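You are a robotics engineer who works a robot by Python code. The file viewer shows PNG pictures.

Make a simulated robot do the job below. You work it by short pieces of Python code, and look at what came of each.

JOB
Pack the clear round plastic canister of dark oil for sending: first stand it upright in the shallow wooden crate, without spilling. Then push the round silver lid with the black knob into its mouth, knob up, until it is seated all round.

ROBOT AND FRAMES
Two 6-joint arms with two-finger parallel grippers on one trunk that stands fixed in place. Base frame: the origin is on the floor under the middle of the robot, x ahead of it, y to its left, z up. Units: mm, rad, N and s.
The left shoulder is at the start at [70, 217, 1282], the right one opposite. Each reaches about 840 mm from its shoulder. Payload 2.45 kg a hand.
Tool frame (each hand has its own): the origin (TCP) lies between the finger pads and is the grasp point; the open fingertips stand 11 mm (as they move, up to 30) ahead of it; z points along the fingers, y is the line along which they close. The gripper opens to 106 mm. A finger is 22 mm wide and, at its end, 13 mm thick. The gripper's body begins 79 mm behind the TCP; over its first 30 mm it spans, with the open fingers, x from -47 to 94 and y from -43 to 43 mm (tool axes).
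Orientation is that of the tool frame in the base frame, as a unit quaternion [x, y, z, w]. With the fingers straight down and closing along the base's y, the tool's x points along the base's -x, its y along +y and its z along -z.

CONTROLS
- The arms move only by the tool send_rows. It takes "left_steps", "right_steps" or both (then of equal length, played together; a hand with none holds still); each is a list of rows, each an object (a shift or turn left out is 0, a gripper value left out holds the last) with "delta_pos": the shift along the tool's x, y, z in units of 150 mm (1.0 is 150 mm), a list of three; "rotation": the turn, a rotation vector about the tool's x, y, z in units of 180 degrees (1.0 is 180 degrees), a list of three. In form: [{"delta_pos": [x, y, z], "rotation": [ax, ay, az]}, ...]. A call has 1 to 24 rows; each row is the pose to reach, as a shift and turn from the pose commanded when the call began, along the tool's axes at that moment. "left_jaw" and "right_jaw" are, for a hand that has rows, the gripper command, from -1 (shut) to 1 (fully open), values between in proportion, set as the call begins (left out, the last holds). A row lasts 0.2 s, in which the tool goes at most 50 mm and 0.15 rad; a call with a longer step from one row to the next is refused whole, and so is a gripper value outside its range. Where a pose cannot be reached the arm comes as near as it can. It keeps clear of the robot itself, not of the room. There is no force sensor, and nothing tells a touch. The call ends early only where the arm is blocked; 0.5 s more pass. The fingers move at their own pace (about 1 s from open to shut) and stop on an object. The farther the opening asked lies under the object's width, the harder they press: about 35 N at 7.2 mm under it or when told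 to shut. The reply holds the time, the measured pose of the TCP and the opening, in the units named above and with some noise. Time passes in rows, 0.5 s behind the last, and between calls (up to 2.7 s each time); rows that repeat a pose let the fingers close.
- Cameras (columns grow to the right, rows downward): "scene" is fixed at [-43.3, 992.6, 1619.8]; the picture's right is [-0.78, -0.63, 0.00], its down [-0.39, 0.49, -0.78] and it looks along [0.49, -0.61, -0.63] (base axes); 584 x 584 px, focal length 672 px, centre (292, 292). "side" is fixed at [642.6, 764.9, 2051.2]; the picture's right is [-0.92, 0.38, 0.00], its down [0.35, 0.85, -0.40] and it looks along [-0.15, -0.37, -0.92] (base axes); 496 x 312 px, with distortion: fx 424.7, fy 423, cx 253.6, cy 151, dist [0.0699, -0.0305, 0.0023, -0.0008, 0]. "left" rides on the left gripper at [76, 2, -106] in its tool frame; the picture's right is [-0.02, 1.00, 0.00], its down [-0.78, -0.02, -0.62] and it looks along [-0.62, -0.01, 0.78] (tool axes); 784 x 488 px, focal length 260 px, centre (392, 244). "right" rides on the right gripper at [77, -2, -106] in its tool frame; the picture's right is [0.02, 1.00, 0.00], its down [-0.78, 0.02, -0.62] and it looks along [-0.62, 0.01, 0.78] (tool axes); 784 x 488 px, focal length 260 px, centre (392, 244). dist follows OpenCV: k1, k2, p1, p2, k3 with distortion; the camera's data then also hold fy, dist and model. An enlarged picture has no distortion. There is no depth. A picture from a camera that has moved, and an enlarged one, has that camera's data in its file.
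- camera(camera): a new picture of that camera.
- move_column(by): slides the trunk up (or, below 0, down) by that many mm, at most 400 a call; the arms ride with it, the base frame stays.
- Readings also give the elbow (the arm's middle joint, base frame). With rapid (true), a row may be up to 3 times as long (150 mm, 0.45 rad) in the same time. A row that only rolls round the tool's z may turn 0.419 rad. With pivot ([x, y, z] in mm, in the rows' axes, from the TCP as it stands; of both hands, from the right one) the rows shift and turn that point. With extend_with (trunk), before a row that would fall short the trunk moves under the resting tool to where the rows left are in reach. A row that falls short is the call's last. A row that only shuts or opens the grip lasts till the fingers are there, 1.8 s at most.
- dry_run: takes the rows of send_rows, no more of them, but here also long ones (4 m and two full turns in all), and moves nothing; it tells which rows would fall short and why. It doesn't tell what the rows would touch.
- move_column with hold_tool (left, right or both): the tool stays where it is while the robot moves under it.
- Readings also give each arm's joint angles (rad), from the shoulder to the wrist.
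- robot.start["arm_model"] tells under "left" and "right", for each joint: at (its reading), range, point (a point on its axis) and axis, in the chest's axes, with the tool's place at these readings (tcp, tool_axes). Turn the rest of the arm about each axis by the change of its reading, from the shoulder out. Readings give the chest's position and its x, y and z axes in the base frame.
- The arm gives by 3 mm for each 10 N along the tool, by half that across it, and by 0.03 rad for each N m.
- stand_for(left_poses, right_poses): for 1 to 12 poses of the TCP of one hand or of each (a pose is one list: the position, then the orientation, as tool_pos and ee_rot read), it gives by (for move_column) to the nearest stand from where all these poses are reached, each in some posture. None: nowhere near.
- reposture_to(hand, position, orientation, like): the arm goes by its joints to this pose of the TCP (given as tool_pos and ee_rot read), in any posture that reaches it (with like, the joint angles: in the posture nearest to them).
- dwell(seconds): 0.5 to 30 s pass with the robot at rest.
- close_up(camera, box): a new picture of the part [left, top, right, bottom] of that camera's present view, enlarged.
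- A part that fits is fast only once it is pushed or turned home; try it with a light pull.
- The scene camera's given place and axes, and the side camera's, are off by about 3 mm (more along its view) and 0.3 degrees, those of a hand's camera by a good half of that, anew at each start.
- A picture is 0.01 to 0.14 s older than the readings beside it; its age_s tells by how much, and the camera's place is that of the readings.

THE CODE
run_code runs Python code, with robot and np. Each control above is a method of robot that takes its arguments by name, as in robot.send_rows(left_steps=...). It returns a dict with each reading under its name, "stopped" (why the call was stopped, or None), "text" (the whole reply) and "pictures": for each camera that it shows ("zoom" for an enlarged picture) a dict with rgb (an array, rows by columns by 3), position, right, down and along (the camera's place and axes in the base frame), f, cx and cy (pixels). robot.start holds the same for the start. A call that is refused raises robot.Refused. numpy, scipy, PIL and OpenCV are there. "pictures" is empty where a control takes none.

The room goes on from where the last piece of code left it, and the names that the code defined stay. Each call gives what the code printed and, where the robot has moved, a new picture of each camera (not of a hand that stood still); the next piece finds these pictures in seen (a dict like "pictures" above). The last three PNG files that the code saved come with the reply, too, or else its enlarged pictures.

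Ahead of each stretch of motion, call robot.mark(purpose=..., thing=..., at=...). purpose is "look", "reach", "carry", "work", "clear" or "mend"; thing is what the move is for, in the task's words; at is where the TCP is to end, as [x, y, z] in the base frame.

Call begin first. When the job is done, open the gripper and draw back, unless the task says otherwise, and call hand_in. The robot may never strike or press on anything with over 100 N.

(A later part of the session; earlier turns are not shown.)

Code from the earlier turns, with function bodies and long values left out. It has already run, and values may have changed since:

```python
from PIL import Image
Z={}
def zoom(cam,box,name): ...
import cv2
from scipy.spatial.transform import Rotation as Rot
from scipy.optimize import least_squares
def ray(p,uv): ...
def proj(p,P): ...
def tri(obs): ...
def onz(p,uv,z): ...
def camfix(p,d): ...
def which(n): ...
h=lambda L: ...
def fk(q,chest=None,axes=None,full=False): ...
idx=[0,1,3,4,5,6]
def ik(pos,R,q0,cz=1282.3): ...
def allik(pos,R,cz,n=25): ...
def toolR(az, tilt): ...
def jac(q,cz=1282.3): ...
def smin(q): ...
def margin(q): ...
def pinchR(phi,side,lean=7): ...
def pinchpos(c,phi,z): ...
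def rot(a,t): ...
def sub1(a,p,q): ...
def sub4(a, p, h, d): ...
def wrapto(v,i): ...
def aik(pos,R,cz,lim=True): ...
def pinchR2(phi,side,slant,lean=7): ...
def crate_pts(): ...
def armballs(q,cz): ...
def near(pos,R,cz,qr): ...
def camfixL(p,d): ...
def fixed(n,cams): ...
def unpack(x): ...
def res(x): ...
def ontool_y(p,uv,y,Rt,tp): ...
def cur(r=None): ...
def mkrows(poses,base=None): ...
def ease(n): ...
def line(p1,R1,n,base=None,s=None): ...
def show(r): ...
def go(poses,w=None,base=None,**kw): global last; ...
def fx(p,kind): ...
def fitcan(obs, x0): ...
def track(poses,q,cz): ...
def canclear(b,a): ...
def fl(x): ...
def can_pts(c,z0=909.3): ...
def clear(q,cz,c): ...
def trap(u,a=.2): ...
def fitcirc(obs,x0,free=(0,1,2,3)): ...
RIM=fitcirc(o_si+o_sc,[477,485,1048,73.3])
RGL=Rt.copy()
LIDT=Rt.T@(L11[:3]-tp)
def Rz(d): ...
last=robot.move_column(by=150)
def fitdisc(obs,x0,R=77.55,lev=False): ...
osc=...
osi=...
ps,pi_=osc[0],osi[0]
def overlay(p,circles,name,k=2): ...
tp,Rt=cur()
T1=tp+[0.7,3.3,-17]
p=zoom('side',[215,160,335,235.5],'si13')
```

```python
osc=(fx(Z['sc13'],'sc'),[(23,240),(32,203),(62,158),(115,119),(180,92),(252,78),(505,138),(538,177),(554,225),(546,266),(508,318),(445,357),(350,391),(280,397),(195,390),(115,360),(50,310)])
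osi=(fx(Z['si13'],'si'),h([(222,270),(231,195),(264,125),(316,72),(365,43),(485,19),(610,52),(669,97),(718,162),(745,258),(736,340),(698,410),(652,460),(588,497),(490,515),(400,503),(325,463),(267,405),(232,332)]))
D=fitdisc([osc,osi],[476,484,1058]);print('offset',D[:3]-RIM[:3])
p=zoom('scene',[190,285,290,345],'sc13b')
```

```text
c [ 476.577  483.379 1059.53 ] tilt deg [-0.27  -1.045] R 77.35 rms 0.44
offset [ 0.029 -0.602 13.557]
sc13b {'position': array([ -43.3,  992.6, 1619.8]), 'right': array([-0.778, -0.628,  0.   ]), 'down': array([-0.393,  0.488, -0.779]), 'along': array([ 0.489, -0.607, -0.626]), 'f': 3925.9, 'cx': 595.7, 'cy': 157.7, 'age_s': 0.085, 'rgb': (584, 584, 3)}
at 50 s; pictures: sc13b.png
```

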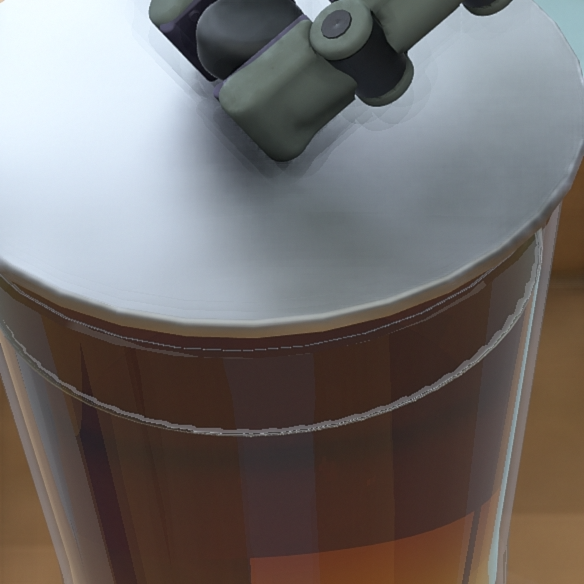

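```python
tp,Rt=cur();T2=tp+[0,0.6,-12];BASE13=(tp,Rt)
robot.mark(purpose='work',thing='silver lid with the black knob',at=[float(v) for v in T2])
go(line(T2,Rt,6));print(T2)
p=zoom('left',[225,125,575,343],'l14')
p=zoom('scene',[172,235,297,360],'sc14')
p=zoom('side',[215,160,335,235.5],'si14');Image.fromarray(p['rgb']).resize((992,624),Image.LANCZOS).save('si14.png')
```

```text
{'t': 51.0, 'stopped': None, 'left_tool_pos': [470.1, 471.4, 1077.2], 'left_ee_rot': [0.713, 0.49, 0.414, -0.284], 'left_grip_width': 25.2, 'left_joint angles': [0.003, 0.473, 0.0, 2.056, -0.522, -1.672, -2.005], 'chest position': [3.4, -1.1, 1338.3]}
[ 469.3  471.9 1072.5]
l14 {'position': array([ 452. ,  420.7, 1196.3]), 'right': array([ 0.929, -0.37 , -0.016]), 'down': array([-0.348, -0.859, -0.375]), 'along': array([ 0.125,  0.354, -0.927]), 'f': 581.8, 'cx': 374.1, 'cy': 266.4, 'age_s': 0.09, 'rgb': (488, 784, 3)}
sc14 {'position': array([ -43.3,  992.6, 1619.8]), 'right': array([-0.778, -0.628,  0.   ]), 'down': array([-0.393,  0.488, -0.779]), 'along': array([ 0.489, -0.607, -0.626]), 'f': 3140.7, 'cx': 560.6, 'cy': 266.3, 'age_s': 0.083, 'rgb': (584, 584, 3)}
si14 {'position': array([ 642.6,  764.9, 2051.2]), 'right': array([-0.925,  0.381,  0.   ]), 'down': array([ 0.35 ,  0.849, -0.396]), 'along': array([-0.151, -0.366, -0.918]), 'f': 1751.8, 'cx': 159.9, 'cy': -37.0, 'age_s': 0.084, 'rgb': (312, 496, 3)}
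at 51 s; pictures: scene, left, side, l14.png, sc14.png, si14.png
```

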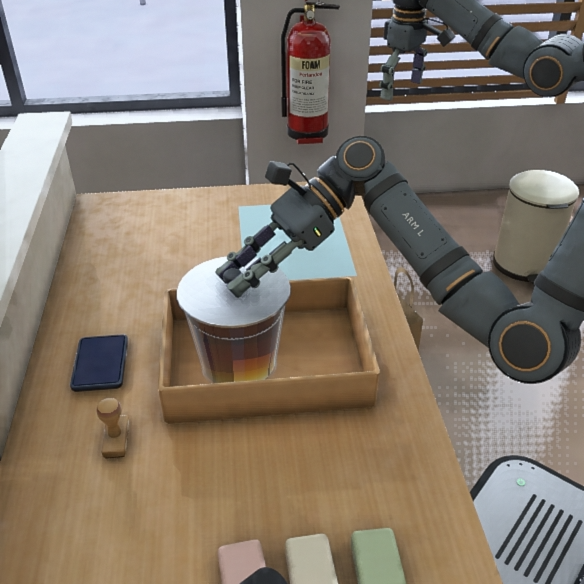

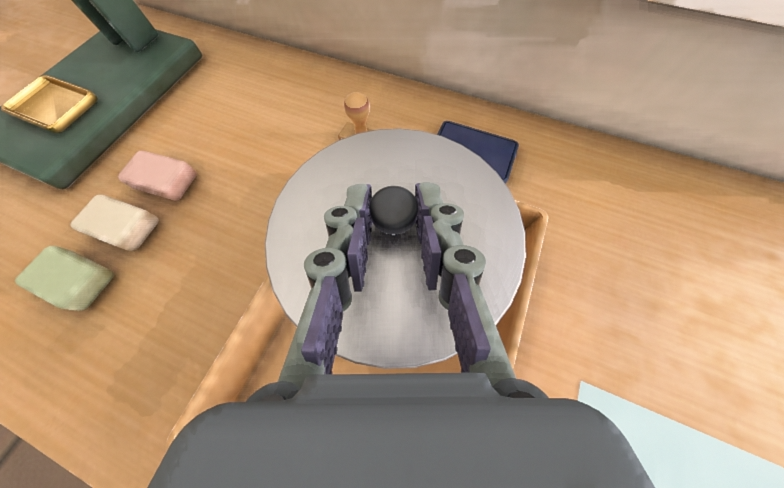

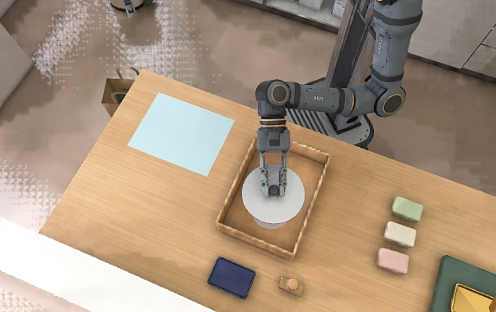

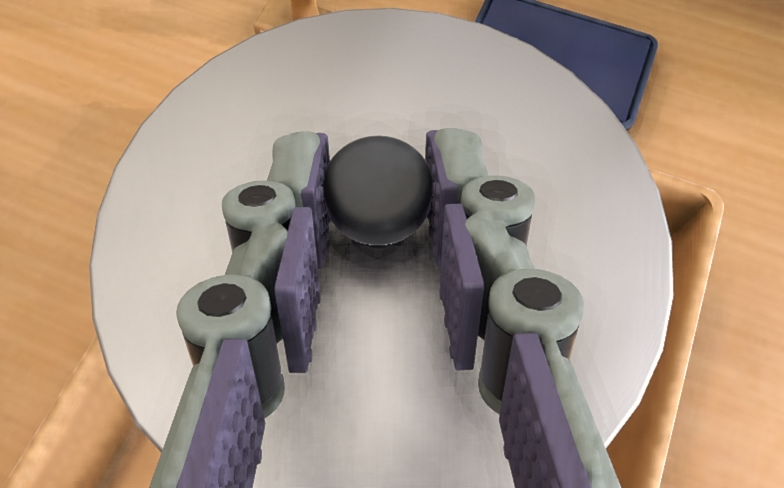

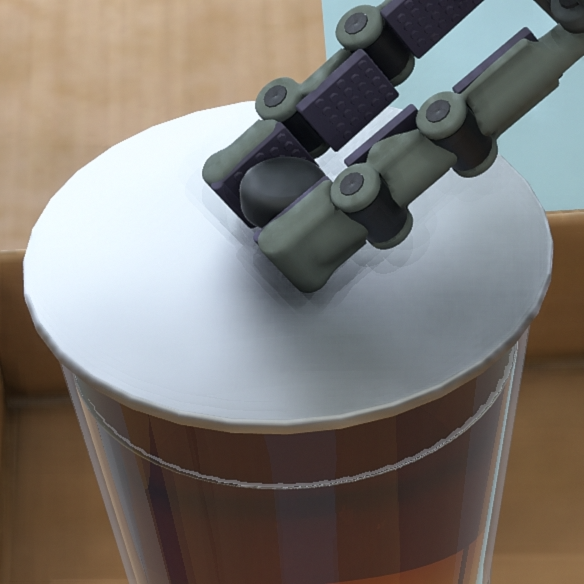

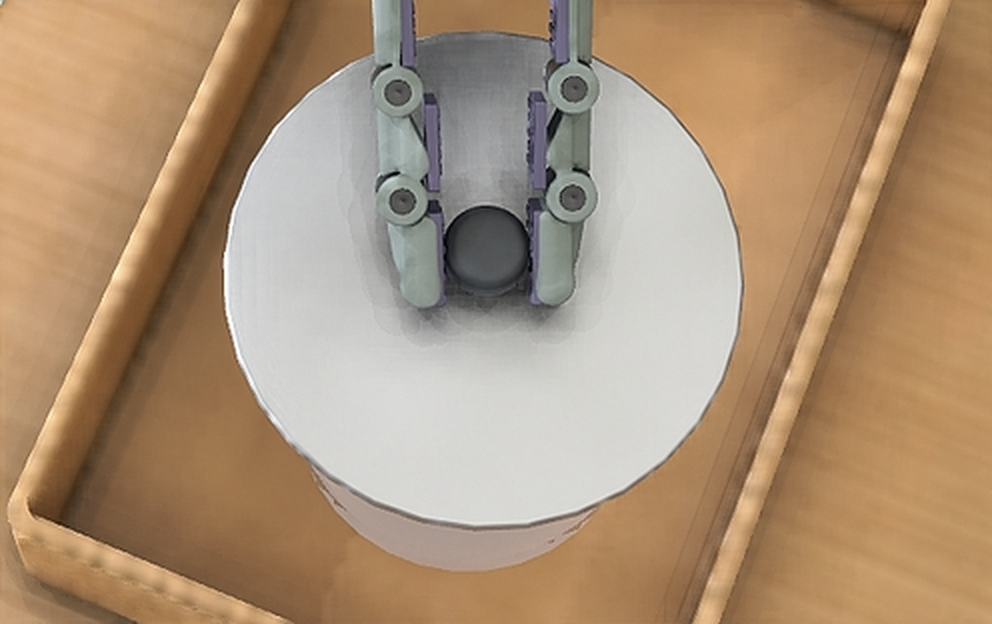

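```python
osc=(fx(Z['sc14'],'sc'),[(23,266),(33,228),(63,183),(115,143),(180,116),(252,102),(502,160),(536,200),(552,248),(544,290),(507,342),(443,382),(350,415),(278,421),(195,415),(115,385),(50,335)])
osi=(fx(Z['si14'],'si'),h([(223,282),(232,207),(265,138),(317,85),(365,56),(485,32),(610,67),(668,110),(717,175),(743,270),(734,352),(697,421),(651,471),(587,508),(490,526),(400,514),(325,474),(268,417),(233,344)]))
D=fitdisc([osc,osi],[476,484,1052]);print('offset',D[:3]-RIM[:3])
overlay(osc[0],[((*RIM[:2],RIM[2]+4,77.3),(255,0,0)),((*RIM[:2],RIM[2],77.3),(0,255,0)),(RIM,(0,0,255))],'o1.png')
overlay(osi[0],[((*RIM[:2],RIM[2]+4,77.3),(255,0,0))],'o2.png')
```

```text
c [ 476.757  484.339 1050.971] tilt deg [-0.062 -1.105] R 77.43 rms 0.40
offset [0.209 0.358 4.998]
at 51 s; pictures: o1.png, o2.png
```

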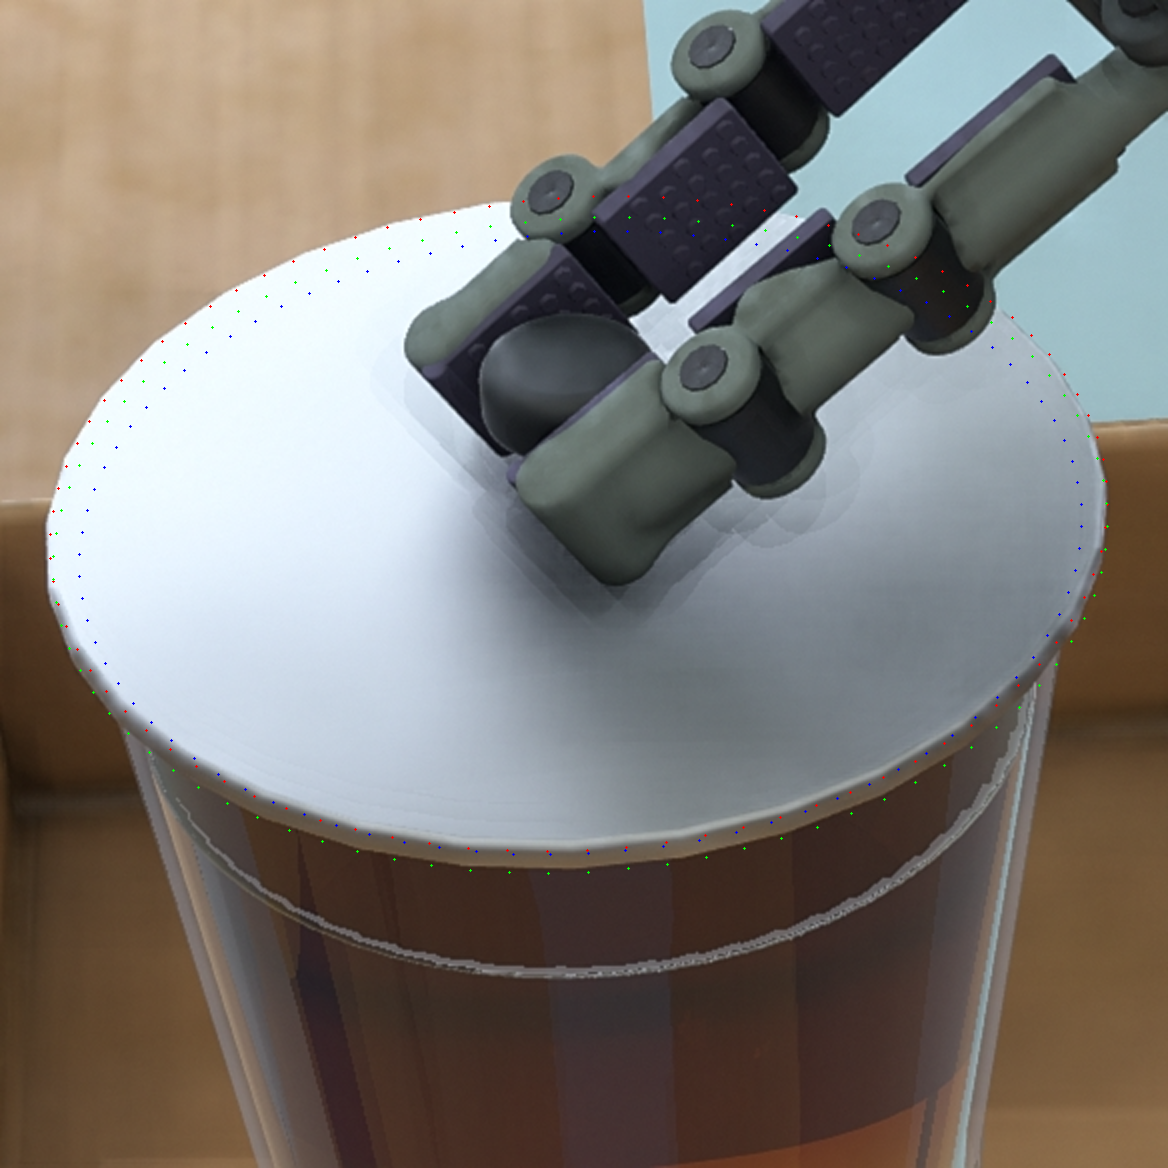

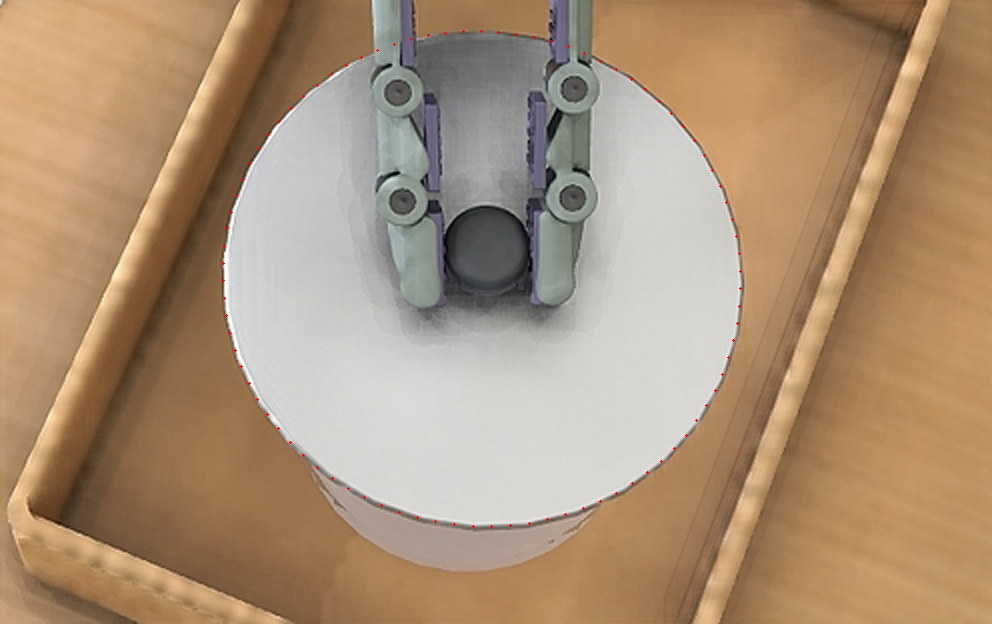

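```python
RC=BASE13[1];T3=T2+[0,0,-6]
robot.mark(purpose='work',thing='silver lid with the black knob',at=[float(v) for v in T3])
go(line(T3,RC,4,base=(T2,RC))+[(T3,RC)],base=(T2,RC));print(T3)
p=zoom('left',[225,125,575,343],'l15')
p=zoom('scene',[172,235,297,360],'sc15')
p=zoom('side',[215,160,335,235.5],'si15');Image.fromarray(p['rgb']).resize((992,624),Image.LANCZOS).save('si15.png')
def edgecol(im,u,v0,v1):
    g=im[v0:v1,u-3:u+4].astype(float).mean((1,2));d=np.abs(np.diff(g));k=d.argmax();w=d[max(k-2,0):k+3];return round(v0+max(k-2,0)+(w*np.arange(len(w))).sum()/w.sum()+.5,1)
def lidedges(n):
    im=Z[n]['rgb'];return [edgecol(im,u,a,b) for u,a,b in ((120,375,420),(200,417,450),(280,424,455),(360,415,450),(440,385,415),(110,120,175),(180,95,140),(520,155,205))]
print(lidedges('sc14'));print(lidedges('sc15'))
```

```text
{'t': 52.0, 'stopped': None, 'left_tool_pos': [470.0, 471.2, 1076.9], 'left_ee_rot': [0.708, 0.489, 0.423, -0.286], 'left_grip_width': 25.2, 'left_joint angles': [-0.003, 0.464, 0.0, 2.049, -0.543, -1.651, -1.998], 'chest position': [2.1, -1.0, 1340.0]}
[ 469.3  471.9 1066.5]
l15 {'position': array([ 449.9,  419.2, 1194.5]), 'right': array([ 0.929, -0.37 , -0.01 ]), 'down': array([-0.345, -0.854, -0.389]), 'along': array([ 0.135,  0.365, -0.921]), 'f': 581.8, 'cx': 374.1, 'cy': 266.4, 'age_s': 0.072, 'rgb': (488, 784, 3)}
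sc15 {'position': array([ -43.3,  992.6, 1619.8]), 'right': array([-0.778, -0.628,  0.   ]), 'down': array([-0.393,  0.488, -0.779]), 'along': array([ 0.489, -0.607, -0.626]), 'f': 3140.7, 'cx': 560.6, 'cy': 266.3, 'age_s': 0.064, 'rgb': (584, 584, 3)}
si15 {'position': array([ 642.6,  764.9, 2051.2]), 'right': array([-0.925,  0.381,  0.   ]), 'down': array([ 0.35 ,  0.849, -0.396]), 'along': array([-0.151, -0.366, -0.918]), 'f': 1751.8, 'cx': 159.9, 'cy': -37.0, 'age_s': 0.065, 'rgb': (312, 496, 3)}
[np.float64(392.3), np.float64(427.4), np.float64(433.7), np.float64(423.6), np.float64(386.9), np.float64(147.4), np.float64(116.6), np.float64(179.6)]
[np.float64(391.5), np.float64(427.2), np.float64(433.6), np.float64(423.6), np.float64(386.9), np.float64(147.5), np.float64(116.6), np.float64(178.2)]
at 52 s; pictures: scene, side, l15.png, sc15.png, si15.png
```

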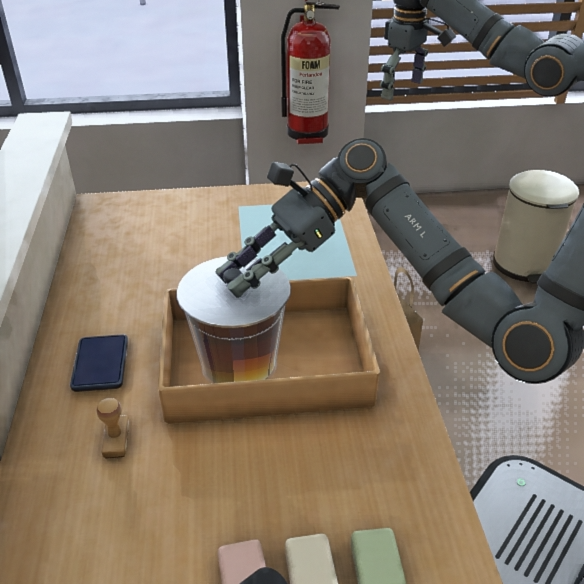

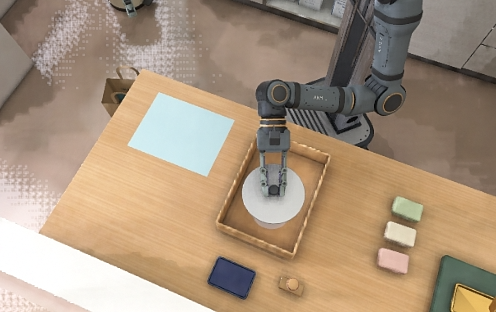

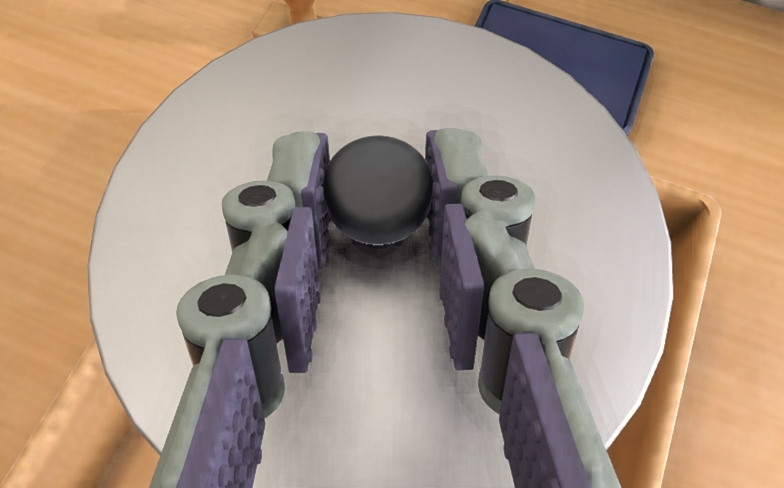

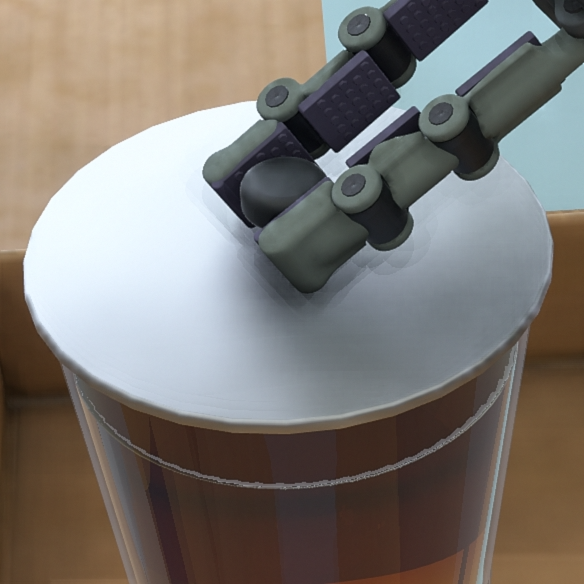

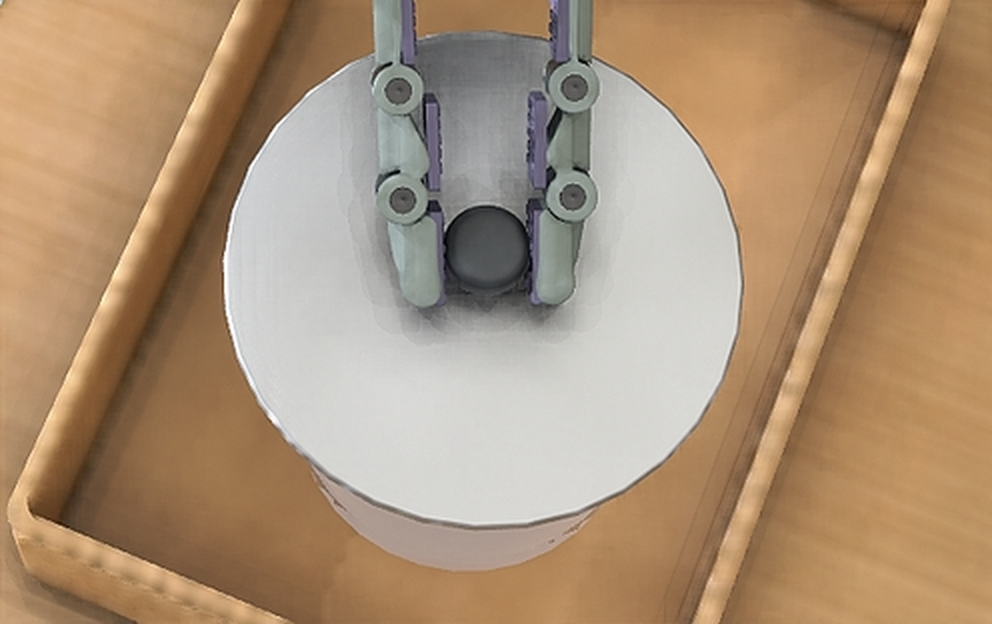

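```python
T4=T3+[0,0,12]
robot.mark(purpose='work',thing='silver lid with the black knob',at=[float(v) for v in T4])
go(line(T4,RC,6,base=(T3,RC)),base=(T3,RC));print(T4)
p=zoom('scene',[172,235,297,360],'sc16')
print(lidedges('sc15'));print(lidedges('sc16'))
for n in ('sc15','sc16'):
    im=Z[n]['rgb'];print(n,'oil line',[edgecol(im,u,a,b) for u,a,b in ((280,470,500),(200,465,495))])
p=zoom('scene',[160,235,340,415],'sc16b')
```

```text
{'t': 53.6, 'stopped': None, 'left_tool_pos': [469.4, 471.9, 1077.4], 'left_ee_rot': [0.714, 0.491, 0.412, -0.282], 'left_grip_width': 25.2, 'left_joint angles': [0.003, 0.483, 0.0, 2.066, -0.504, -1.688, -2.005], 'chest position': [4.0, 0.5, 1338.7]}
[ 469.3  471.9 1078.5]
sc16 {'position': array([ -43.3,  992.6, 1619.8]), 'right': array([-0.778, -0.628,  0.   ]), 'down': array([-0.393,  0.488, -0.779]), 'along': array([ 0.489, -0.607, -0.626]), 'f': 3140.7, 'cx': 560.6, 'cy': 266.3, 'age_s': 0.062, 'rgb': (584, 584, 3)}
[np.float64(391.5), np.float64(427.2), np.float64(433.6), np.float64(423.6), np.float64(386.9), np.float64(147.5), np.float64(116.6), np.float64(178.2)]
[np.float64(389.6), np.float64(424.6), np.float64(430.7), np.float64(420.5), np.float64(393.9), np.float64(146.7), np.float64(115.0), np.float64(168.5)]
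sc15 oil line [np.float64(482.4), np.float64(476.2)]
sc16 oil line [np.float64(482.3), np.float64(476.3)]
sc16b {'position': array([ -43.3,  992.6, 1619.8]), 'right': array([-0.778, -0.628,  0.   ]), 'down': array([-0.393,  0.488, -0.779]), 'along': array([ 0.489, -0.607, -0.626]), 'f': 2181.1, 'cx': 428.3, 'cy': 184.9, 'age_s': 0.062, 'rgb': (584, 584, 3)}
at 54 s; pictures: scene, side, sc16.png, sc16b.png
```

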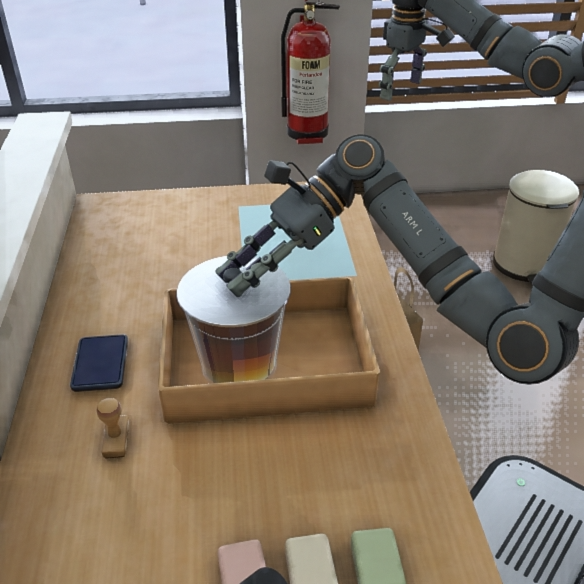

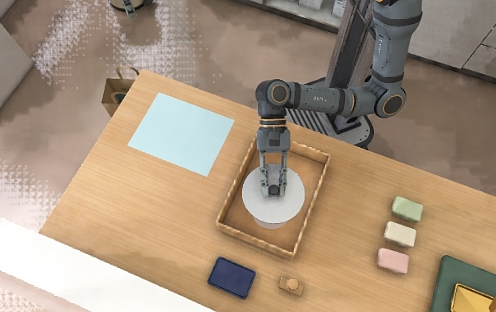

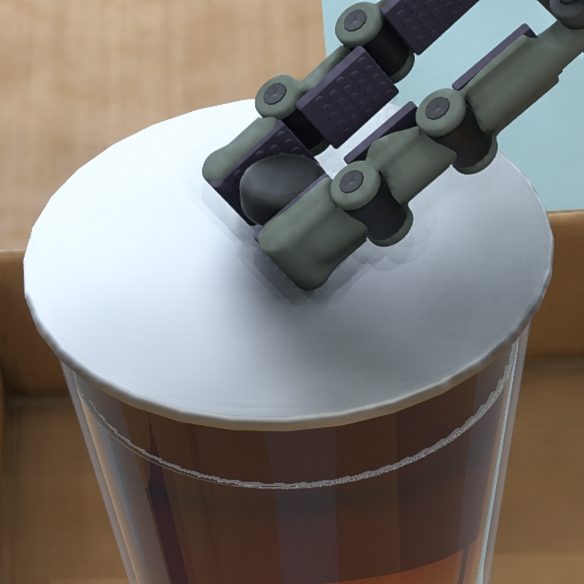

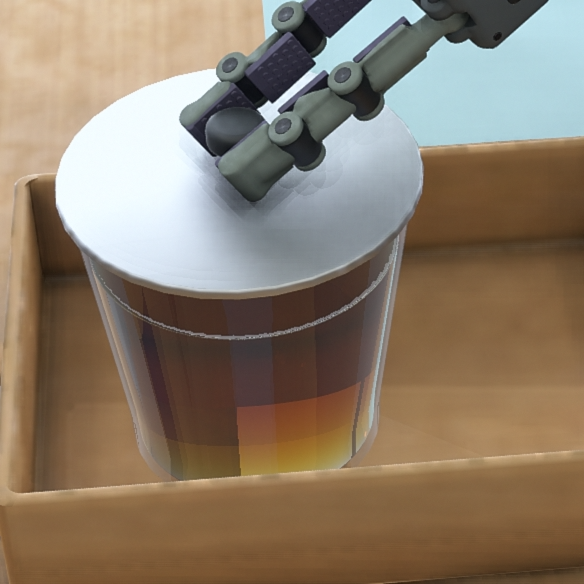

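```python
from scipy.ndimage import map_coordinates,gaussian_filter
def normal_shift(na,nb,kind,circle,angs,L=9):
    pa=fx(Z[na],kind);A=gaussian_filter(Z[na]['rgb'].astype(float),(1,1,0));B=gaussian_filter(Z[nb]['rgb'].astype(float),(1,1,0));out=[]
    for a in angs:
        an=np.radians(a+np.linspace(-3,3,9));x,y,z,R=circle
        U=proj(pa,np.c_[x+R*np.cos(an),y+R*np.sin(an),np.full(9,z)]);t=U[-1]-U[0];n=np.array([t[1],-t[0]])/np.linalg.norm(t)
        if n@(U[4]-proj(pa,np.array([x,y,z]))[0])<0:n=-n
        def prof(I,s):
            Q=U[:,None]+n*(np.arange(-L,L+.1,.5)+s)[None,:,None]
            pr=np.stack([map_coordinates(I[...,c],[Q[...,1]-.5,Q[...,0]-.5],order=1).mean(0) for c in range(3)]);return np.diff(pr,axis=1)
        ss=np.arange(-8,8,.1);a0=prof(A,0);e=[((prof(B,s)-a0)**2).sum() for s in ss];s=ss[int(np.argmin(e))]
        dzpx=(proj(pa,np.array([x+R*np.cos(an[4]),y+R*np.sin(an[4]),z+1]))[0]-U[4])@n
        out.append((a,round(float(s),1),round(float(s/dzpx),2)))
    return out
cir=(*RIM[:2],RIM[2]+3,77.3)
print('14->15',normal_shift('sc14','sc15','sc',cir,[-30,-15,0,15,80,100,120,140,160,180,195,250,265]))
print('15->16',normal_shift('sc15','sc16','sc',cir,[-30,-15,0,15,80,100,120,140,160,180,195,250,265]))
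p=zoom('left',[225,125,575,343],'l16')
p=zoom('side',[215,160,335,235.5],'si16')
for n in ('l11_lid','l12_lid','l14','l15','l16'):
    im=Z[n]['rgb'];print(n,edgecol(im,385,0,25),edgecol(im.transpose(1,0,2),270,80,105),edgecol(im.transpose(1,0,2),270,660,690),edgecol(im,378,125,150))
```

```text
14->15 [(-30, -0.0, -0.0), (-15, -0.0, -0.0), (0, -0.1, -0.04), (15, -0.2, -0.1), (80, -0.6, 0.33), (100, -0.2, 0.08), (120, -0.2, 0.07), (140, -0.1, 0.04), (160, -0.0, 0.0), (180, -0.0, 0.0), (195, 0.2, -0.13), (250, 0.9, 0.49), (265, -1.1, -0.49)]
15->16 [(-30, 1.7, 0.65), (-15, 1.4, 0.55), (0, 1.2, 0.51), (15, 1.1, 0.54), (80, -1.3, 0.72), (100, -2.1, 0.86), (120, -2.7, 1.0), (140, -3.0, 1.1), (160, -3.0, 1.16), (180, -2.3, 1.06), (195, -2.1, 1.32), (250, 2.3, 1.26), (265, 3.2, 1.43)]
l16 {'position': array([ 451.3,  422.7, 1197.3]), 'right': array([ 0.929, -0.369, -0.016]), 'down': array([-0.348, -0.863, -0.366]), 'along': array([ 0.122,  0.345, -0.931]), 'f': 581.8, 'cx': 374.1, 'cy': 266.4, 'age_s': 0.069, 'rgb': (488, 784, 3)}
si16 {'position': array([ 642.6,  764.9, 2051.2]), 'right': array([-0.925,  0.381,  0.   ]), 'down': array([ 0.35 ,  0.849, -0.396]), 'along': array([-0.151, -0.366, -0.918]), 'f': 1751.8, 'cx': 159.9, 'cy': -37.0, 'age_s': 0.096, 'rgb': (312, 496, 3)}
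l11_lid 5.5 91.5 672.1 135.7
l12_lid 6.2 91.4 671.4 135.5
l14 8.1 91.2 672.3 135.5
l15 12.0 89.2 671.7 135.2
l16 7.0 90.3 671.6 135.0
at 54 s; pictures: l16.png, si16.png
```

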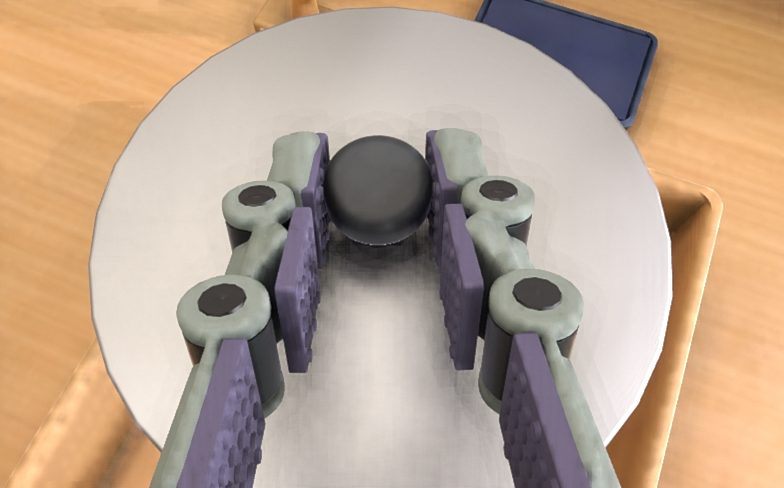

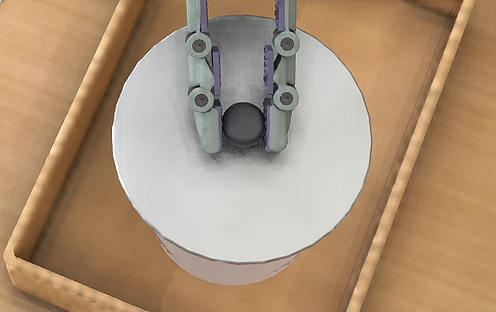

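```python
T5=T4+[0,0,2.5]
robot.mark(purpose='work',thing='silver lid with the black knob',at=[float(v) for v in T5])
go(line(T5,RC,2,base=(T4,RC)),base=(T4,RC));print(T5)
p=zoom('scene',[172,235,297,360],'sc17')
print('16->17',normal_shift('sc16','sc17','sc',(*RIM[:2],RIM[2]+4,77.3),[-30,-15,0,15,80,100,120,140,160,180,195,250,265]))
for n in ('sc16','sc17'):
    im=Z[n]['rgb'];print(n,'oil line',[edgecol(im,u,a,b) for u,a,b in ((280,465,500),(200,460,495))])
p=zoom('left',[225,125,575,343],'l17')
for n in ('l12_lid','l16','l17'):
    im=Z[n]['rgb'];print(n,edgecol(im,385,0,25),edgecol(im.transpose(1,0,2),270,80,105),edgecol(im.transpose(1,0,2),270,660,690),edgecol(im,378,125,150))
```

```text
{'t': 54.5, 'stopped': None, 'left_tool_pos': [469.2, 472.5, 1080.5], 'left_ee_rot': [0.714, 0.491, 0.412, -0.281], 'left_grip_width': 25.2, 'left_joint angles': [0.005, 0.49, 0.0, 2.072, -0.499, -1.693, -2.005], 'chest position': [3.9, 0.4, 1338.8]}
[ 469.3  471.9 1081. ]
sc17 {'position': array([ -43.3,  992.6, 1619.8]), 'right': array([-0.778, -0.628,  0.   ]), 'down': array([-0.393,  0.488, -0.779]), 'along': array([ 0.489, -0.607, -0.626]), 'f': 3140.7, 'cx': 560.6, 'cy': 266.3, 'age_s': 0.077, 'rgb': (584, 584, 3)}
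16->17 [(-30, 6.4, 2.46), (-15, 6.4, 2.53), (0, 6.0, 2.53), (15, 5.5, 2.67), (80, -3.8, 2.09), (100, -5.5, 2.26), (120, -6.1, 2.26), (140, -6.3, 2.3), (160, -6.0, 2.32), (180, -5.2, 2.39), (195, -3.1, 1.95), (250, 3.3, 1.81), (265, 4.4, 1.97)]
sc16 oil line [np.float64(482.3), np.float64(476.3)]
sc17 oil line [np.float64(482.3), np.float64(476.3)]
l17 {'position': array([ 451.3,  422.2, 1199.8]), 'right': array([ 0.929, -0.371, -0.015]), 'down': array([-0.35 , -0.862, -0.366]), 'along': array([ 0.123,  0.345, -0.93 ]), 'f': 581.8, 'cx': 374.1, 'cy': 266.4, 'age_s': 0.084, 'rgb': (488, 784, 3)}
l12_lid 6.2 91.4 671.4 135.5
l16 7.0 90.3 671.6 135.0
l17 7.0 90.3 671.5 135.0
at 54 s; pictures: scene, side, sc17.png, l17.png
```

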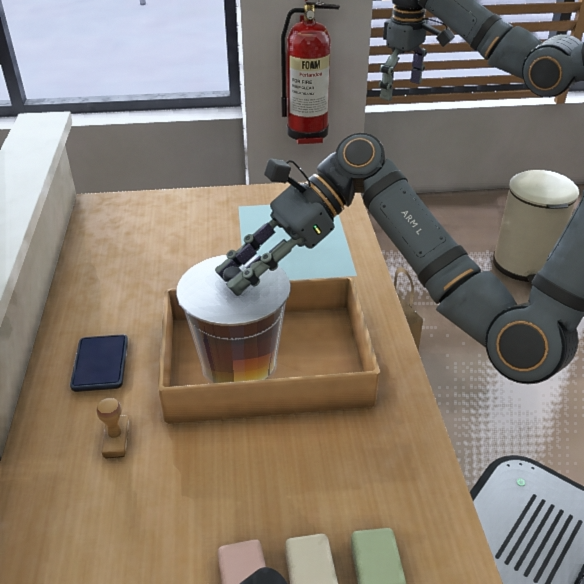

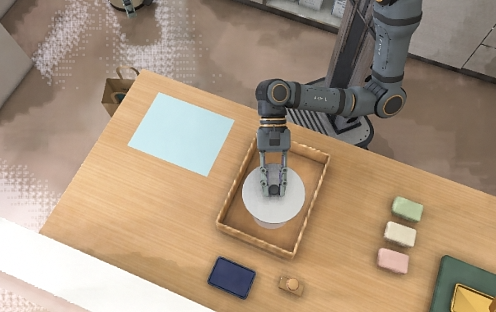

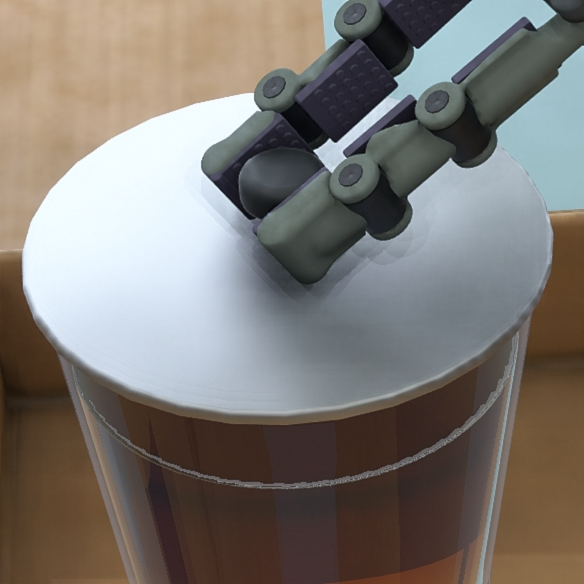

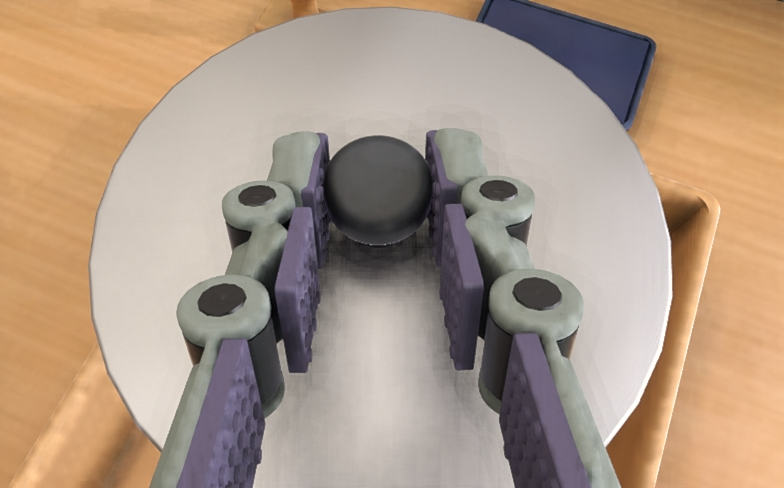

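```python
def Jfull(q,pt_tool=np.zeros(3)):
    p,R=fk(q);P_=p+R@pt_tool;J=[]
    for i in idx:
        d=np.zeros(7);d[i]=1e-5;p2,R2=fk(q+d);J.append(np.r_[(p2+R2@pt_tool-P_)/1000,Rot.from_matrix(R2@R.T).as_rotvec()]/1e-5)
    return np.array(J).T
def Q7(a): return np.array([a[0],a[1],0,*a[2:]])
q13=Q7([0.012,0.489,2.079,-0.501,-1.703,-2.016])
logs={'T2':(-12,[0.003,0.473,2.056,-0.522,-1.672,-2.005]),'T3':(-18,[-0.003,0.464,2.049,-0.543,-1.651,-1.998]),'T4':(-6,[0.003,0.483,2.066,-0.504,-1.688,-2.005]),'T5':(-3.5,[0.005,0.49,2.072,-0.499,-1.693,-2.005])}
p13,R13=fk(q13,[4.2,1.5,1338]);qa=near(p13,R13,1338,q13)
for k,(dz,qm) in logs.items():
    qc=near(p13+[0,.6,dz],R13,1338,q13)-qa+q13;dq=(Q7(qm)-qc)[idx];print(k,'dq',np.round(dq,4),'tcp',(Jfull(q13)@dq)[:3]*1000)
Jk=Jfull(q13,np.array([0,0,16.]));print('tau per N up',Jk[2],'per N fwd',np.array([.36,.93,0])@Jk[:3])
# canister load, for scale
qg=Q7([-0.068,1.157,1.208,1.21,-1.482,-1.527]);pg,Rg_=fk(qg,[4.2,1.5,1458.5]);qa=near(pg,Rg_,1458.5,qg)
qc=near(pg+[0,0,22],Rg_,1458.5,qg)-qa+qg;print('lift dq',(Q7([-0.143,1.257,1.265,1.33,-1.461,-1.489])-qc)[idx])
# nominal pose of the spec
qn=Q7([0.969,0,1.03,0,-1.997,0]);Jn=Jfull(qn);print(np.round(Jn,3))
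```

```text
T2 dq [ 0.008 -0.002 -0.003 -0.007  0.    -0.006] tcp [1.669 0.902 2.978]
T3 dq [ 0.01  -0.002  0.    -0.019  0.006 -0.007] tcp [2.738 1.697 7.209]
T4 dq [ 0.    -0.001 -0.003  0.003 -0.     0.001] tcp [-0.031  0.03  -1.542]
T5 dq [-0.002  0.003 -0.001  0.004  0.001  0.004] tcp [ 0.009  0.329 -0.785]
tau per N up [ 0.4    0.266  0.325 -0.18   0.088 -0.   ] per N fwd [ 0.093  0.245 -0.14  -0.104  0.05  -0.   ]
lift dq [-0.019  0.014  0.008  0.025  0.01   0.004]
[[ 0.254  0.     0.11  -0.     0.217  0.   ]
 [ 0.     0.612  0.    -0.198 -0.    -0.   ]
 [ 0.568 -0.     0.306  0.     0.     0.   ]
 [-0.     0.566 -0.    -0.91  -0.    -0.002]
 [-1.     0.    -1.     0.    -1.     0.   ]
 [-0.     0.824  0.    -0.415 -0.     1.   ]]
at 54 s; pictures: none, as the robot has not moved
```

```python
def presspose(z):
    lag=max(0,1076-z);ang=0.0024*lag
    # the hand yields by leaning further from vertical under load; command the opposite turn
    return (np.array([T2[0],T2[1],z]),RC@rot(np.array([0,1.,0]),SG*ang))
zt=(RC@rot(np.array([0,1.,0]),0.02))[:,2]
SG=1 if zt[2]<RC[2,2] else -1
print(SG)
zs=[1079,1076.5,1074,1071,1068,1065,1062.5,1061,1060.5,1060.5,1060.5]
robot.mark(purpose='work',thing='silver lid with the black knob',at=[float(T2[0]),float(T2[1]),1076.])
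go([presspose(z) for z in zs],base=(T5,RC));CMD=presspose(zs[-1])
p=zoom('scene',[172,235,297,360],'sc18')
print('15->18',normal_shift('sc15','sc18','sc',cir,[-30,-15,0,15,80,100,120,140,160,180,195,250,265]))
p=zoom('left',[225,125,575,343],'l18')
for n in ('l12_lid','l15','l18'):
    im=Z[n]['rgb'];print(n,edgecol(im,385,0,25),edgecol(im.transpose(1,0,2),270,80,105),edgecol(im.transpose(1,0,2),270,660,690),edgecol(im,378,125,150))
```

```text
-1
{'t': 56.7, 'stopped': None, 'left_tool_pos': [469.0, 470.8, 1075.9], 'left_ee_rot': [0.711, 0.492, 0.416, -0.281], 'left_grip_width': 25.2, 'left_joint angles': [0.003, 0.476, 0.0, 2.047, -0.513, -1.663, -1.995], 'chest position': [1.6, -2.4, 1338.9]}
sc18 {'position': array([ -43.3,  992.6, 1619.8]), 'right': array([-0.778, -0.628,  0.   ]), 'down': array([-0.393,  0.488, -0.779]), 'along': array([ 0.489, -0.607, -0.626]), 'f': 3140.7, 'cx': 560.6, 'cy': 266.3, 'age_s': 0.089, 'rgb': (584, 584, 3)}
15->18 [(-30, -0.0, -0.0), (-15, -0.0, -0.0), (0, -0.0, -0.0), (15, -0.0, -0.0), (80, -0.2, 0.11), (100, -0.2, 0.08), (120, -0.2, 0.07), (140, -0.1, 0.04), (160, -0.0, 0.0), (180, -0.0, 0.0), (195, 0.3, -0.19), (250, -0.3, -0.16), (265, 0.2, 0.09)]
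l18 {'position': array([ 451.5,  421.6, 1195.1]), 'right': array([ 0.929, -0.37 , -0.008]), 'down': array([-0.346, -0.861, -0.373]), 'along': array([ 0.131,  0.349, -0.928]), 'f': 581.8, 'cx': 374.1, 'cy': 266.4, 'age_s': 0.063, 'rgb': (488, 784, 3)}
l12_lid 6.2 91.4 671.4 135.5
l15 12.0 89.2 671.7 135.2
l18 8.0 89.2 670.9 134.8
at 57 s; pictures: scene, left, side, sc18.png, l18.png
```

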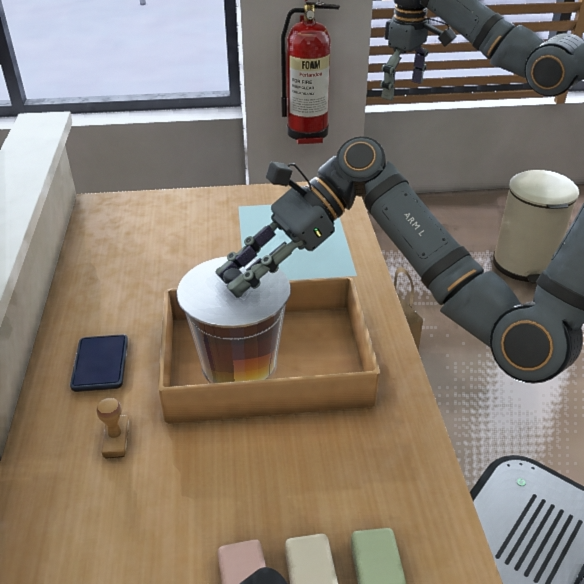

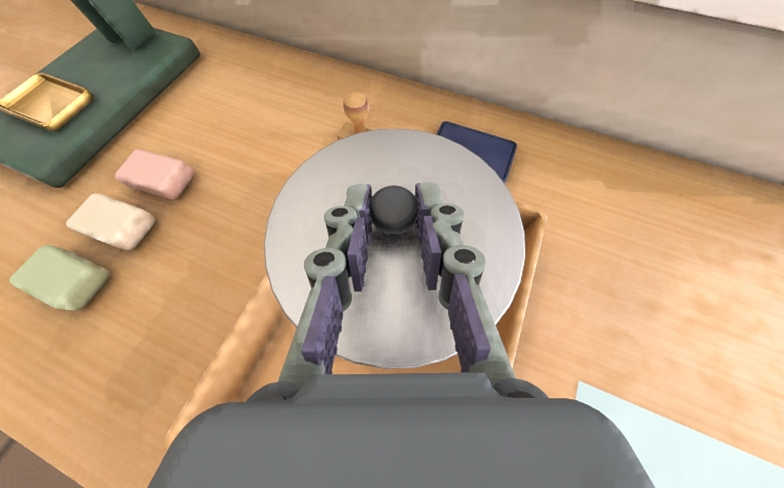

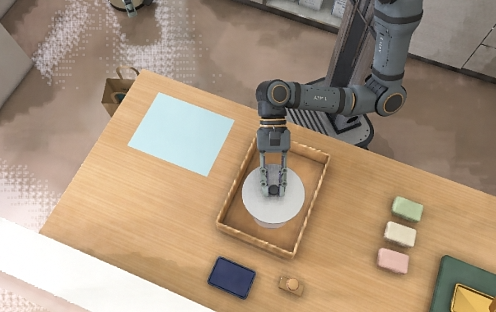

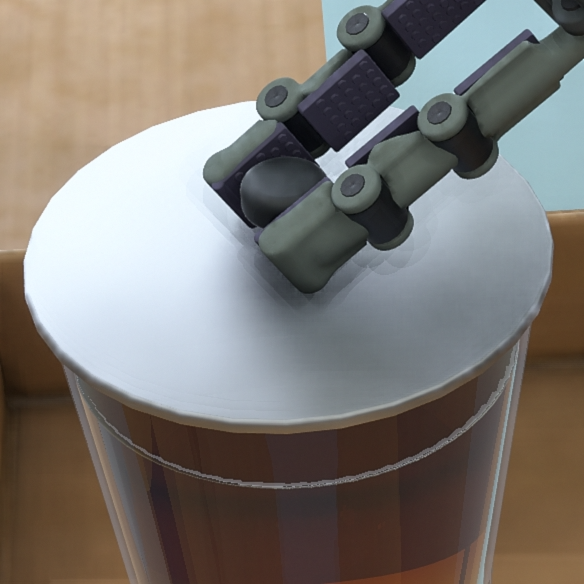

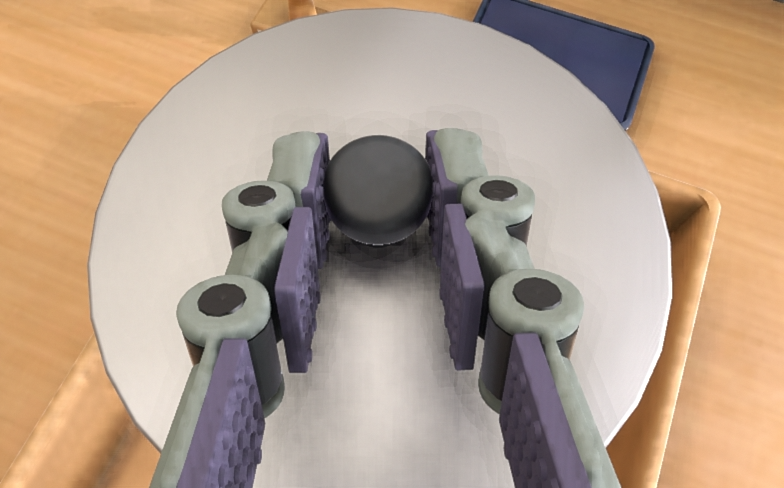

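```python
qc=near(p13+[0,.6,-24],R13@rot(np.array([0,1.,0]),SG*.0024*15.5),1338,q13)-near(p13,R13,1338,q13)+q13
dq=(np.array(last['left_joint angles'])-qc)[idx];print('dq',dq,(Jfull(q13)@dq)[:3]*1000)
zs=[1062,1066,1071,1075,1078,1079.5,1080]
robot.mark(purpose='work',thing='silver lid with the black knob',at=[float(T2[0]),float(T2[1]),1080.])
go([presspose(z) for z in zs],base=CMD);CMD=presspose(zs[-1])
p=zoom('scene',[172,235,297,360],'sc19')
print('18->19',normal_shift('sc18','sc19','sc',cir,[-30,-15,0,15,80,100,120,140,160,180,195,250,265]))
for n in ('sc17','sc18','sc19'):
    im=Z[n]['rgb'];print(n,'oil line',[edgecol(im,u,a,b) for u,a,b in ((280,465,500),(200,460,495))])
p=zoom('left',[225,125,575,343],'l19')
for n in ('l12_lid','l18','l19'):
    im=Z[n]['rgb'];print(n,edgecol(im,385,0,25),edgecol(im.transpose(1,0,2),270,80,105),edgecol(im.transpose(1,0,2),270,660,690),edgecol(im,378,125,150))
```

```text
dq [ 0.012 -0.009  0.005 -0.041  0.009 -0.015] [ 2.982  1.817 11.956]
{'t': 59.1, 'stopped': None, 'left_tool_pos': [470.3, 472.0, 1080.6], 'left_ee_rot': [0.715, 0.491, 0.411, -0.28], 'left_grip_width': 25.2, 'left_joint angles': [0.007, 0.487, 0.0, 2.068, -0.501, -1.691, -2.007], 'chest position': [3.9, 1.7, 1338.0]}
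sc19 {'position': array([ -43.3,  992.6, 1619.8]), 'right': array([-0.778, -0.628,  0.   ]), 'down': array([-0.393,  0.488, -0.779]), 'along': array([ 0.489, -0.607, -0.626]), 'f': 3140.7, 'cx': 560.6, 'cy': 266.3, 'age_s': 0.069, 'rgb': (584, 584, 3)}
18->19 [(-30, 7.2, 2.77), (-15, 6.5, 2.57), (0, 5.8, 2.45), (15, 5.0, 2.43), (80, -3.6, 1.98), (100, -6.1, 2.51), (120, -7.3, 2.71), (140, -8.0, 2.93), (160, -8.0, 3.1), (180, -7.5, 3.46), (195, 3.5, -2.2), (250, 6.2, 3.4), (265, 6.5, 2.91)]
sc17 oil line [np.float64(482.3), np.float64(476.3)]
sc18 oil line [np.float64(482.4), np.float64(473.6)]
sc19 oil line [np.float64(482.4), np.float64(473.6)]
l19 {'position': array([ 452.7,  421.4, 1200.2]), 'right': array([ 0.929, -0.37 , -0.018]), 'down': array([-0.351, -0.863, -0.362]), 'along': array([ 0.119,  0.343, -0.932]), 'f': 581.8, 'cx': 374.1, 'cy': 266.4, 'age_s': 0.076, 'rgb': (488, 784, 3)}
l12_lid 6.2 91.4 671.4 135.5
l18 8.0 89.2 670.9 134.8
l19 7.7 89.2 671.8 134.7
at 59 s; pictures: scene, left, side, sc19.png, l19.png
```

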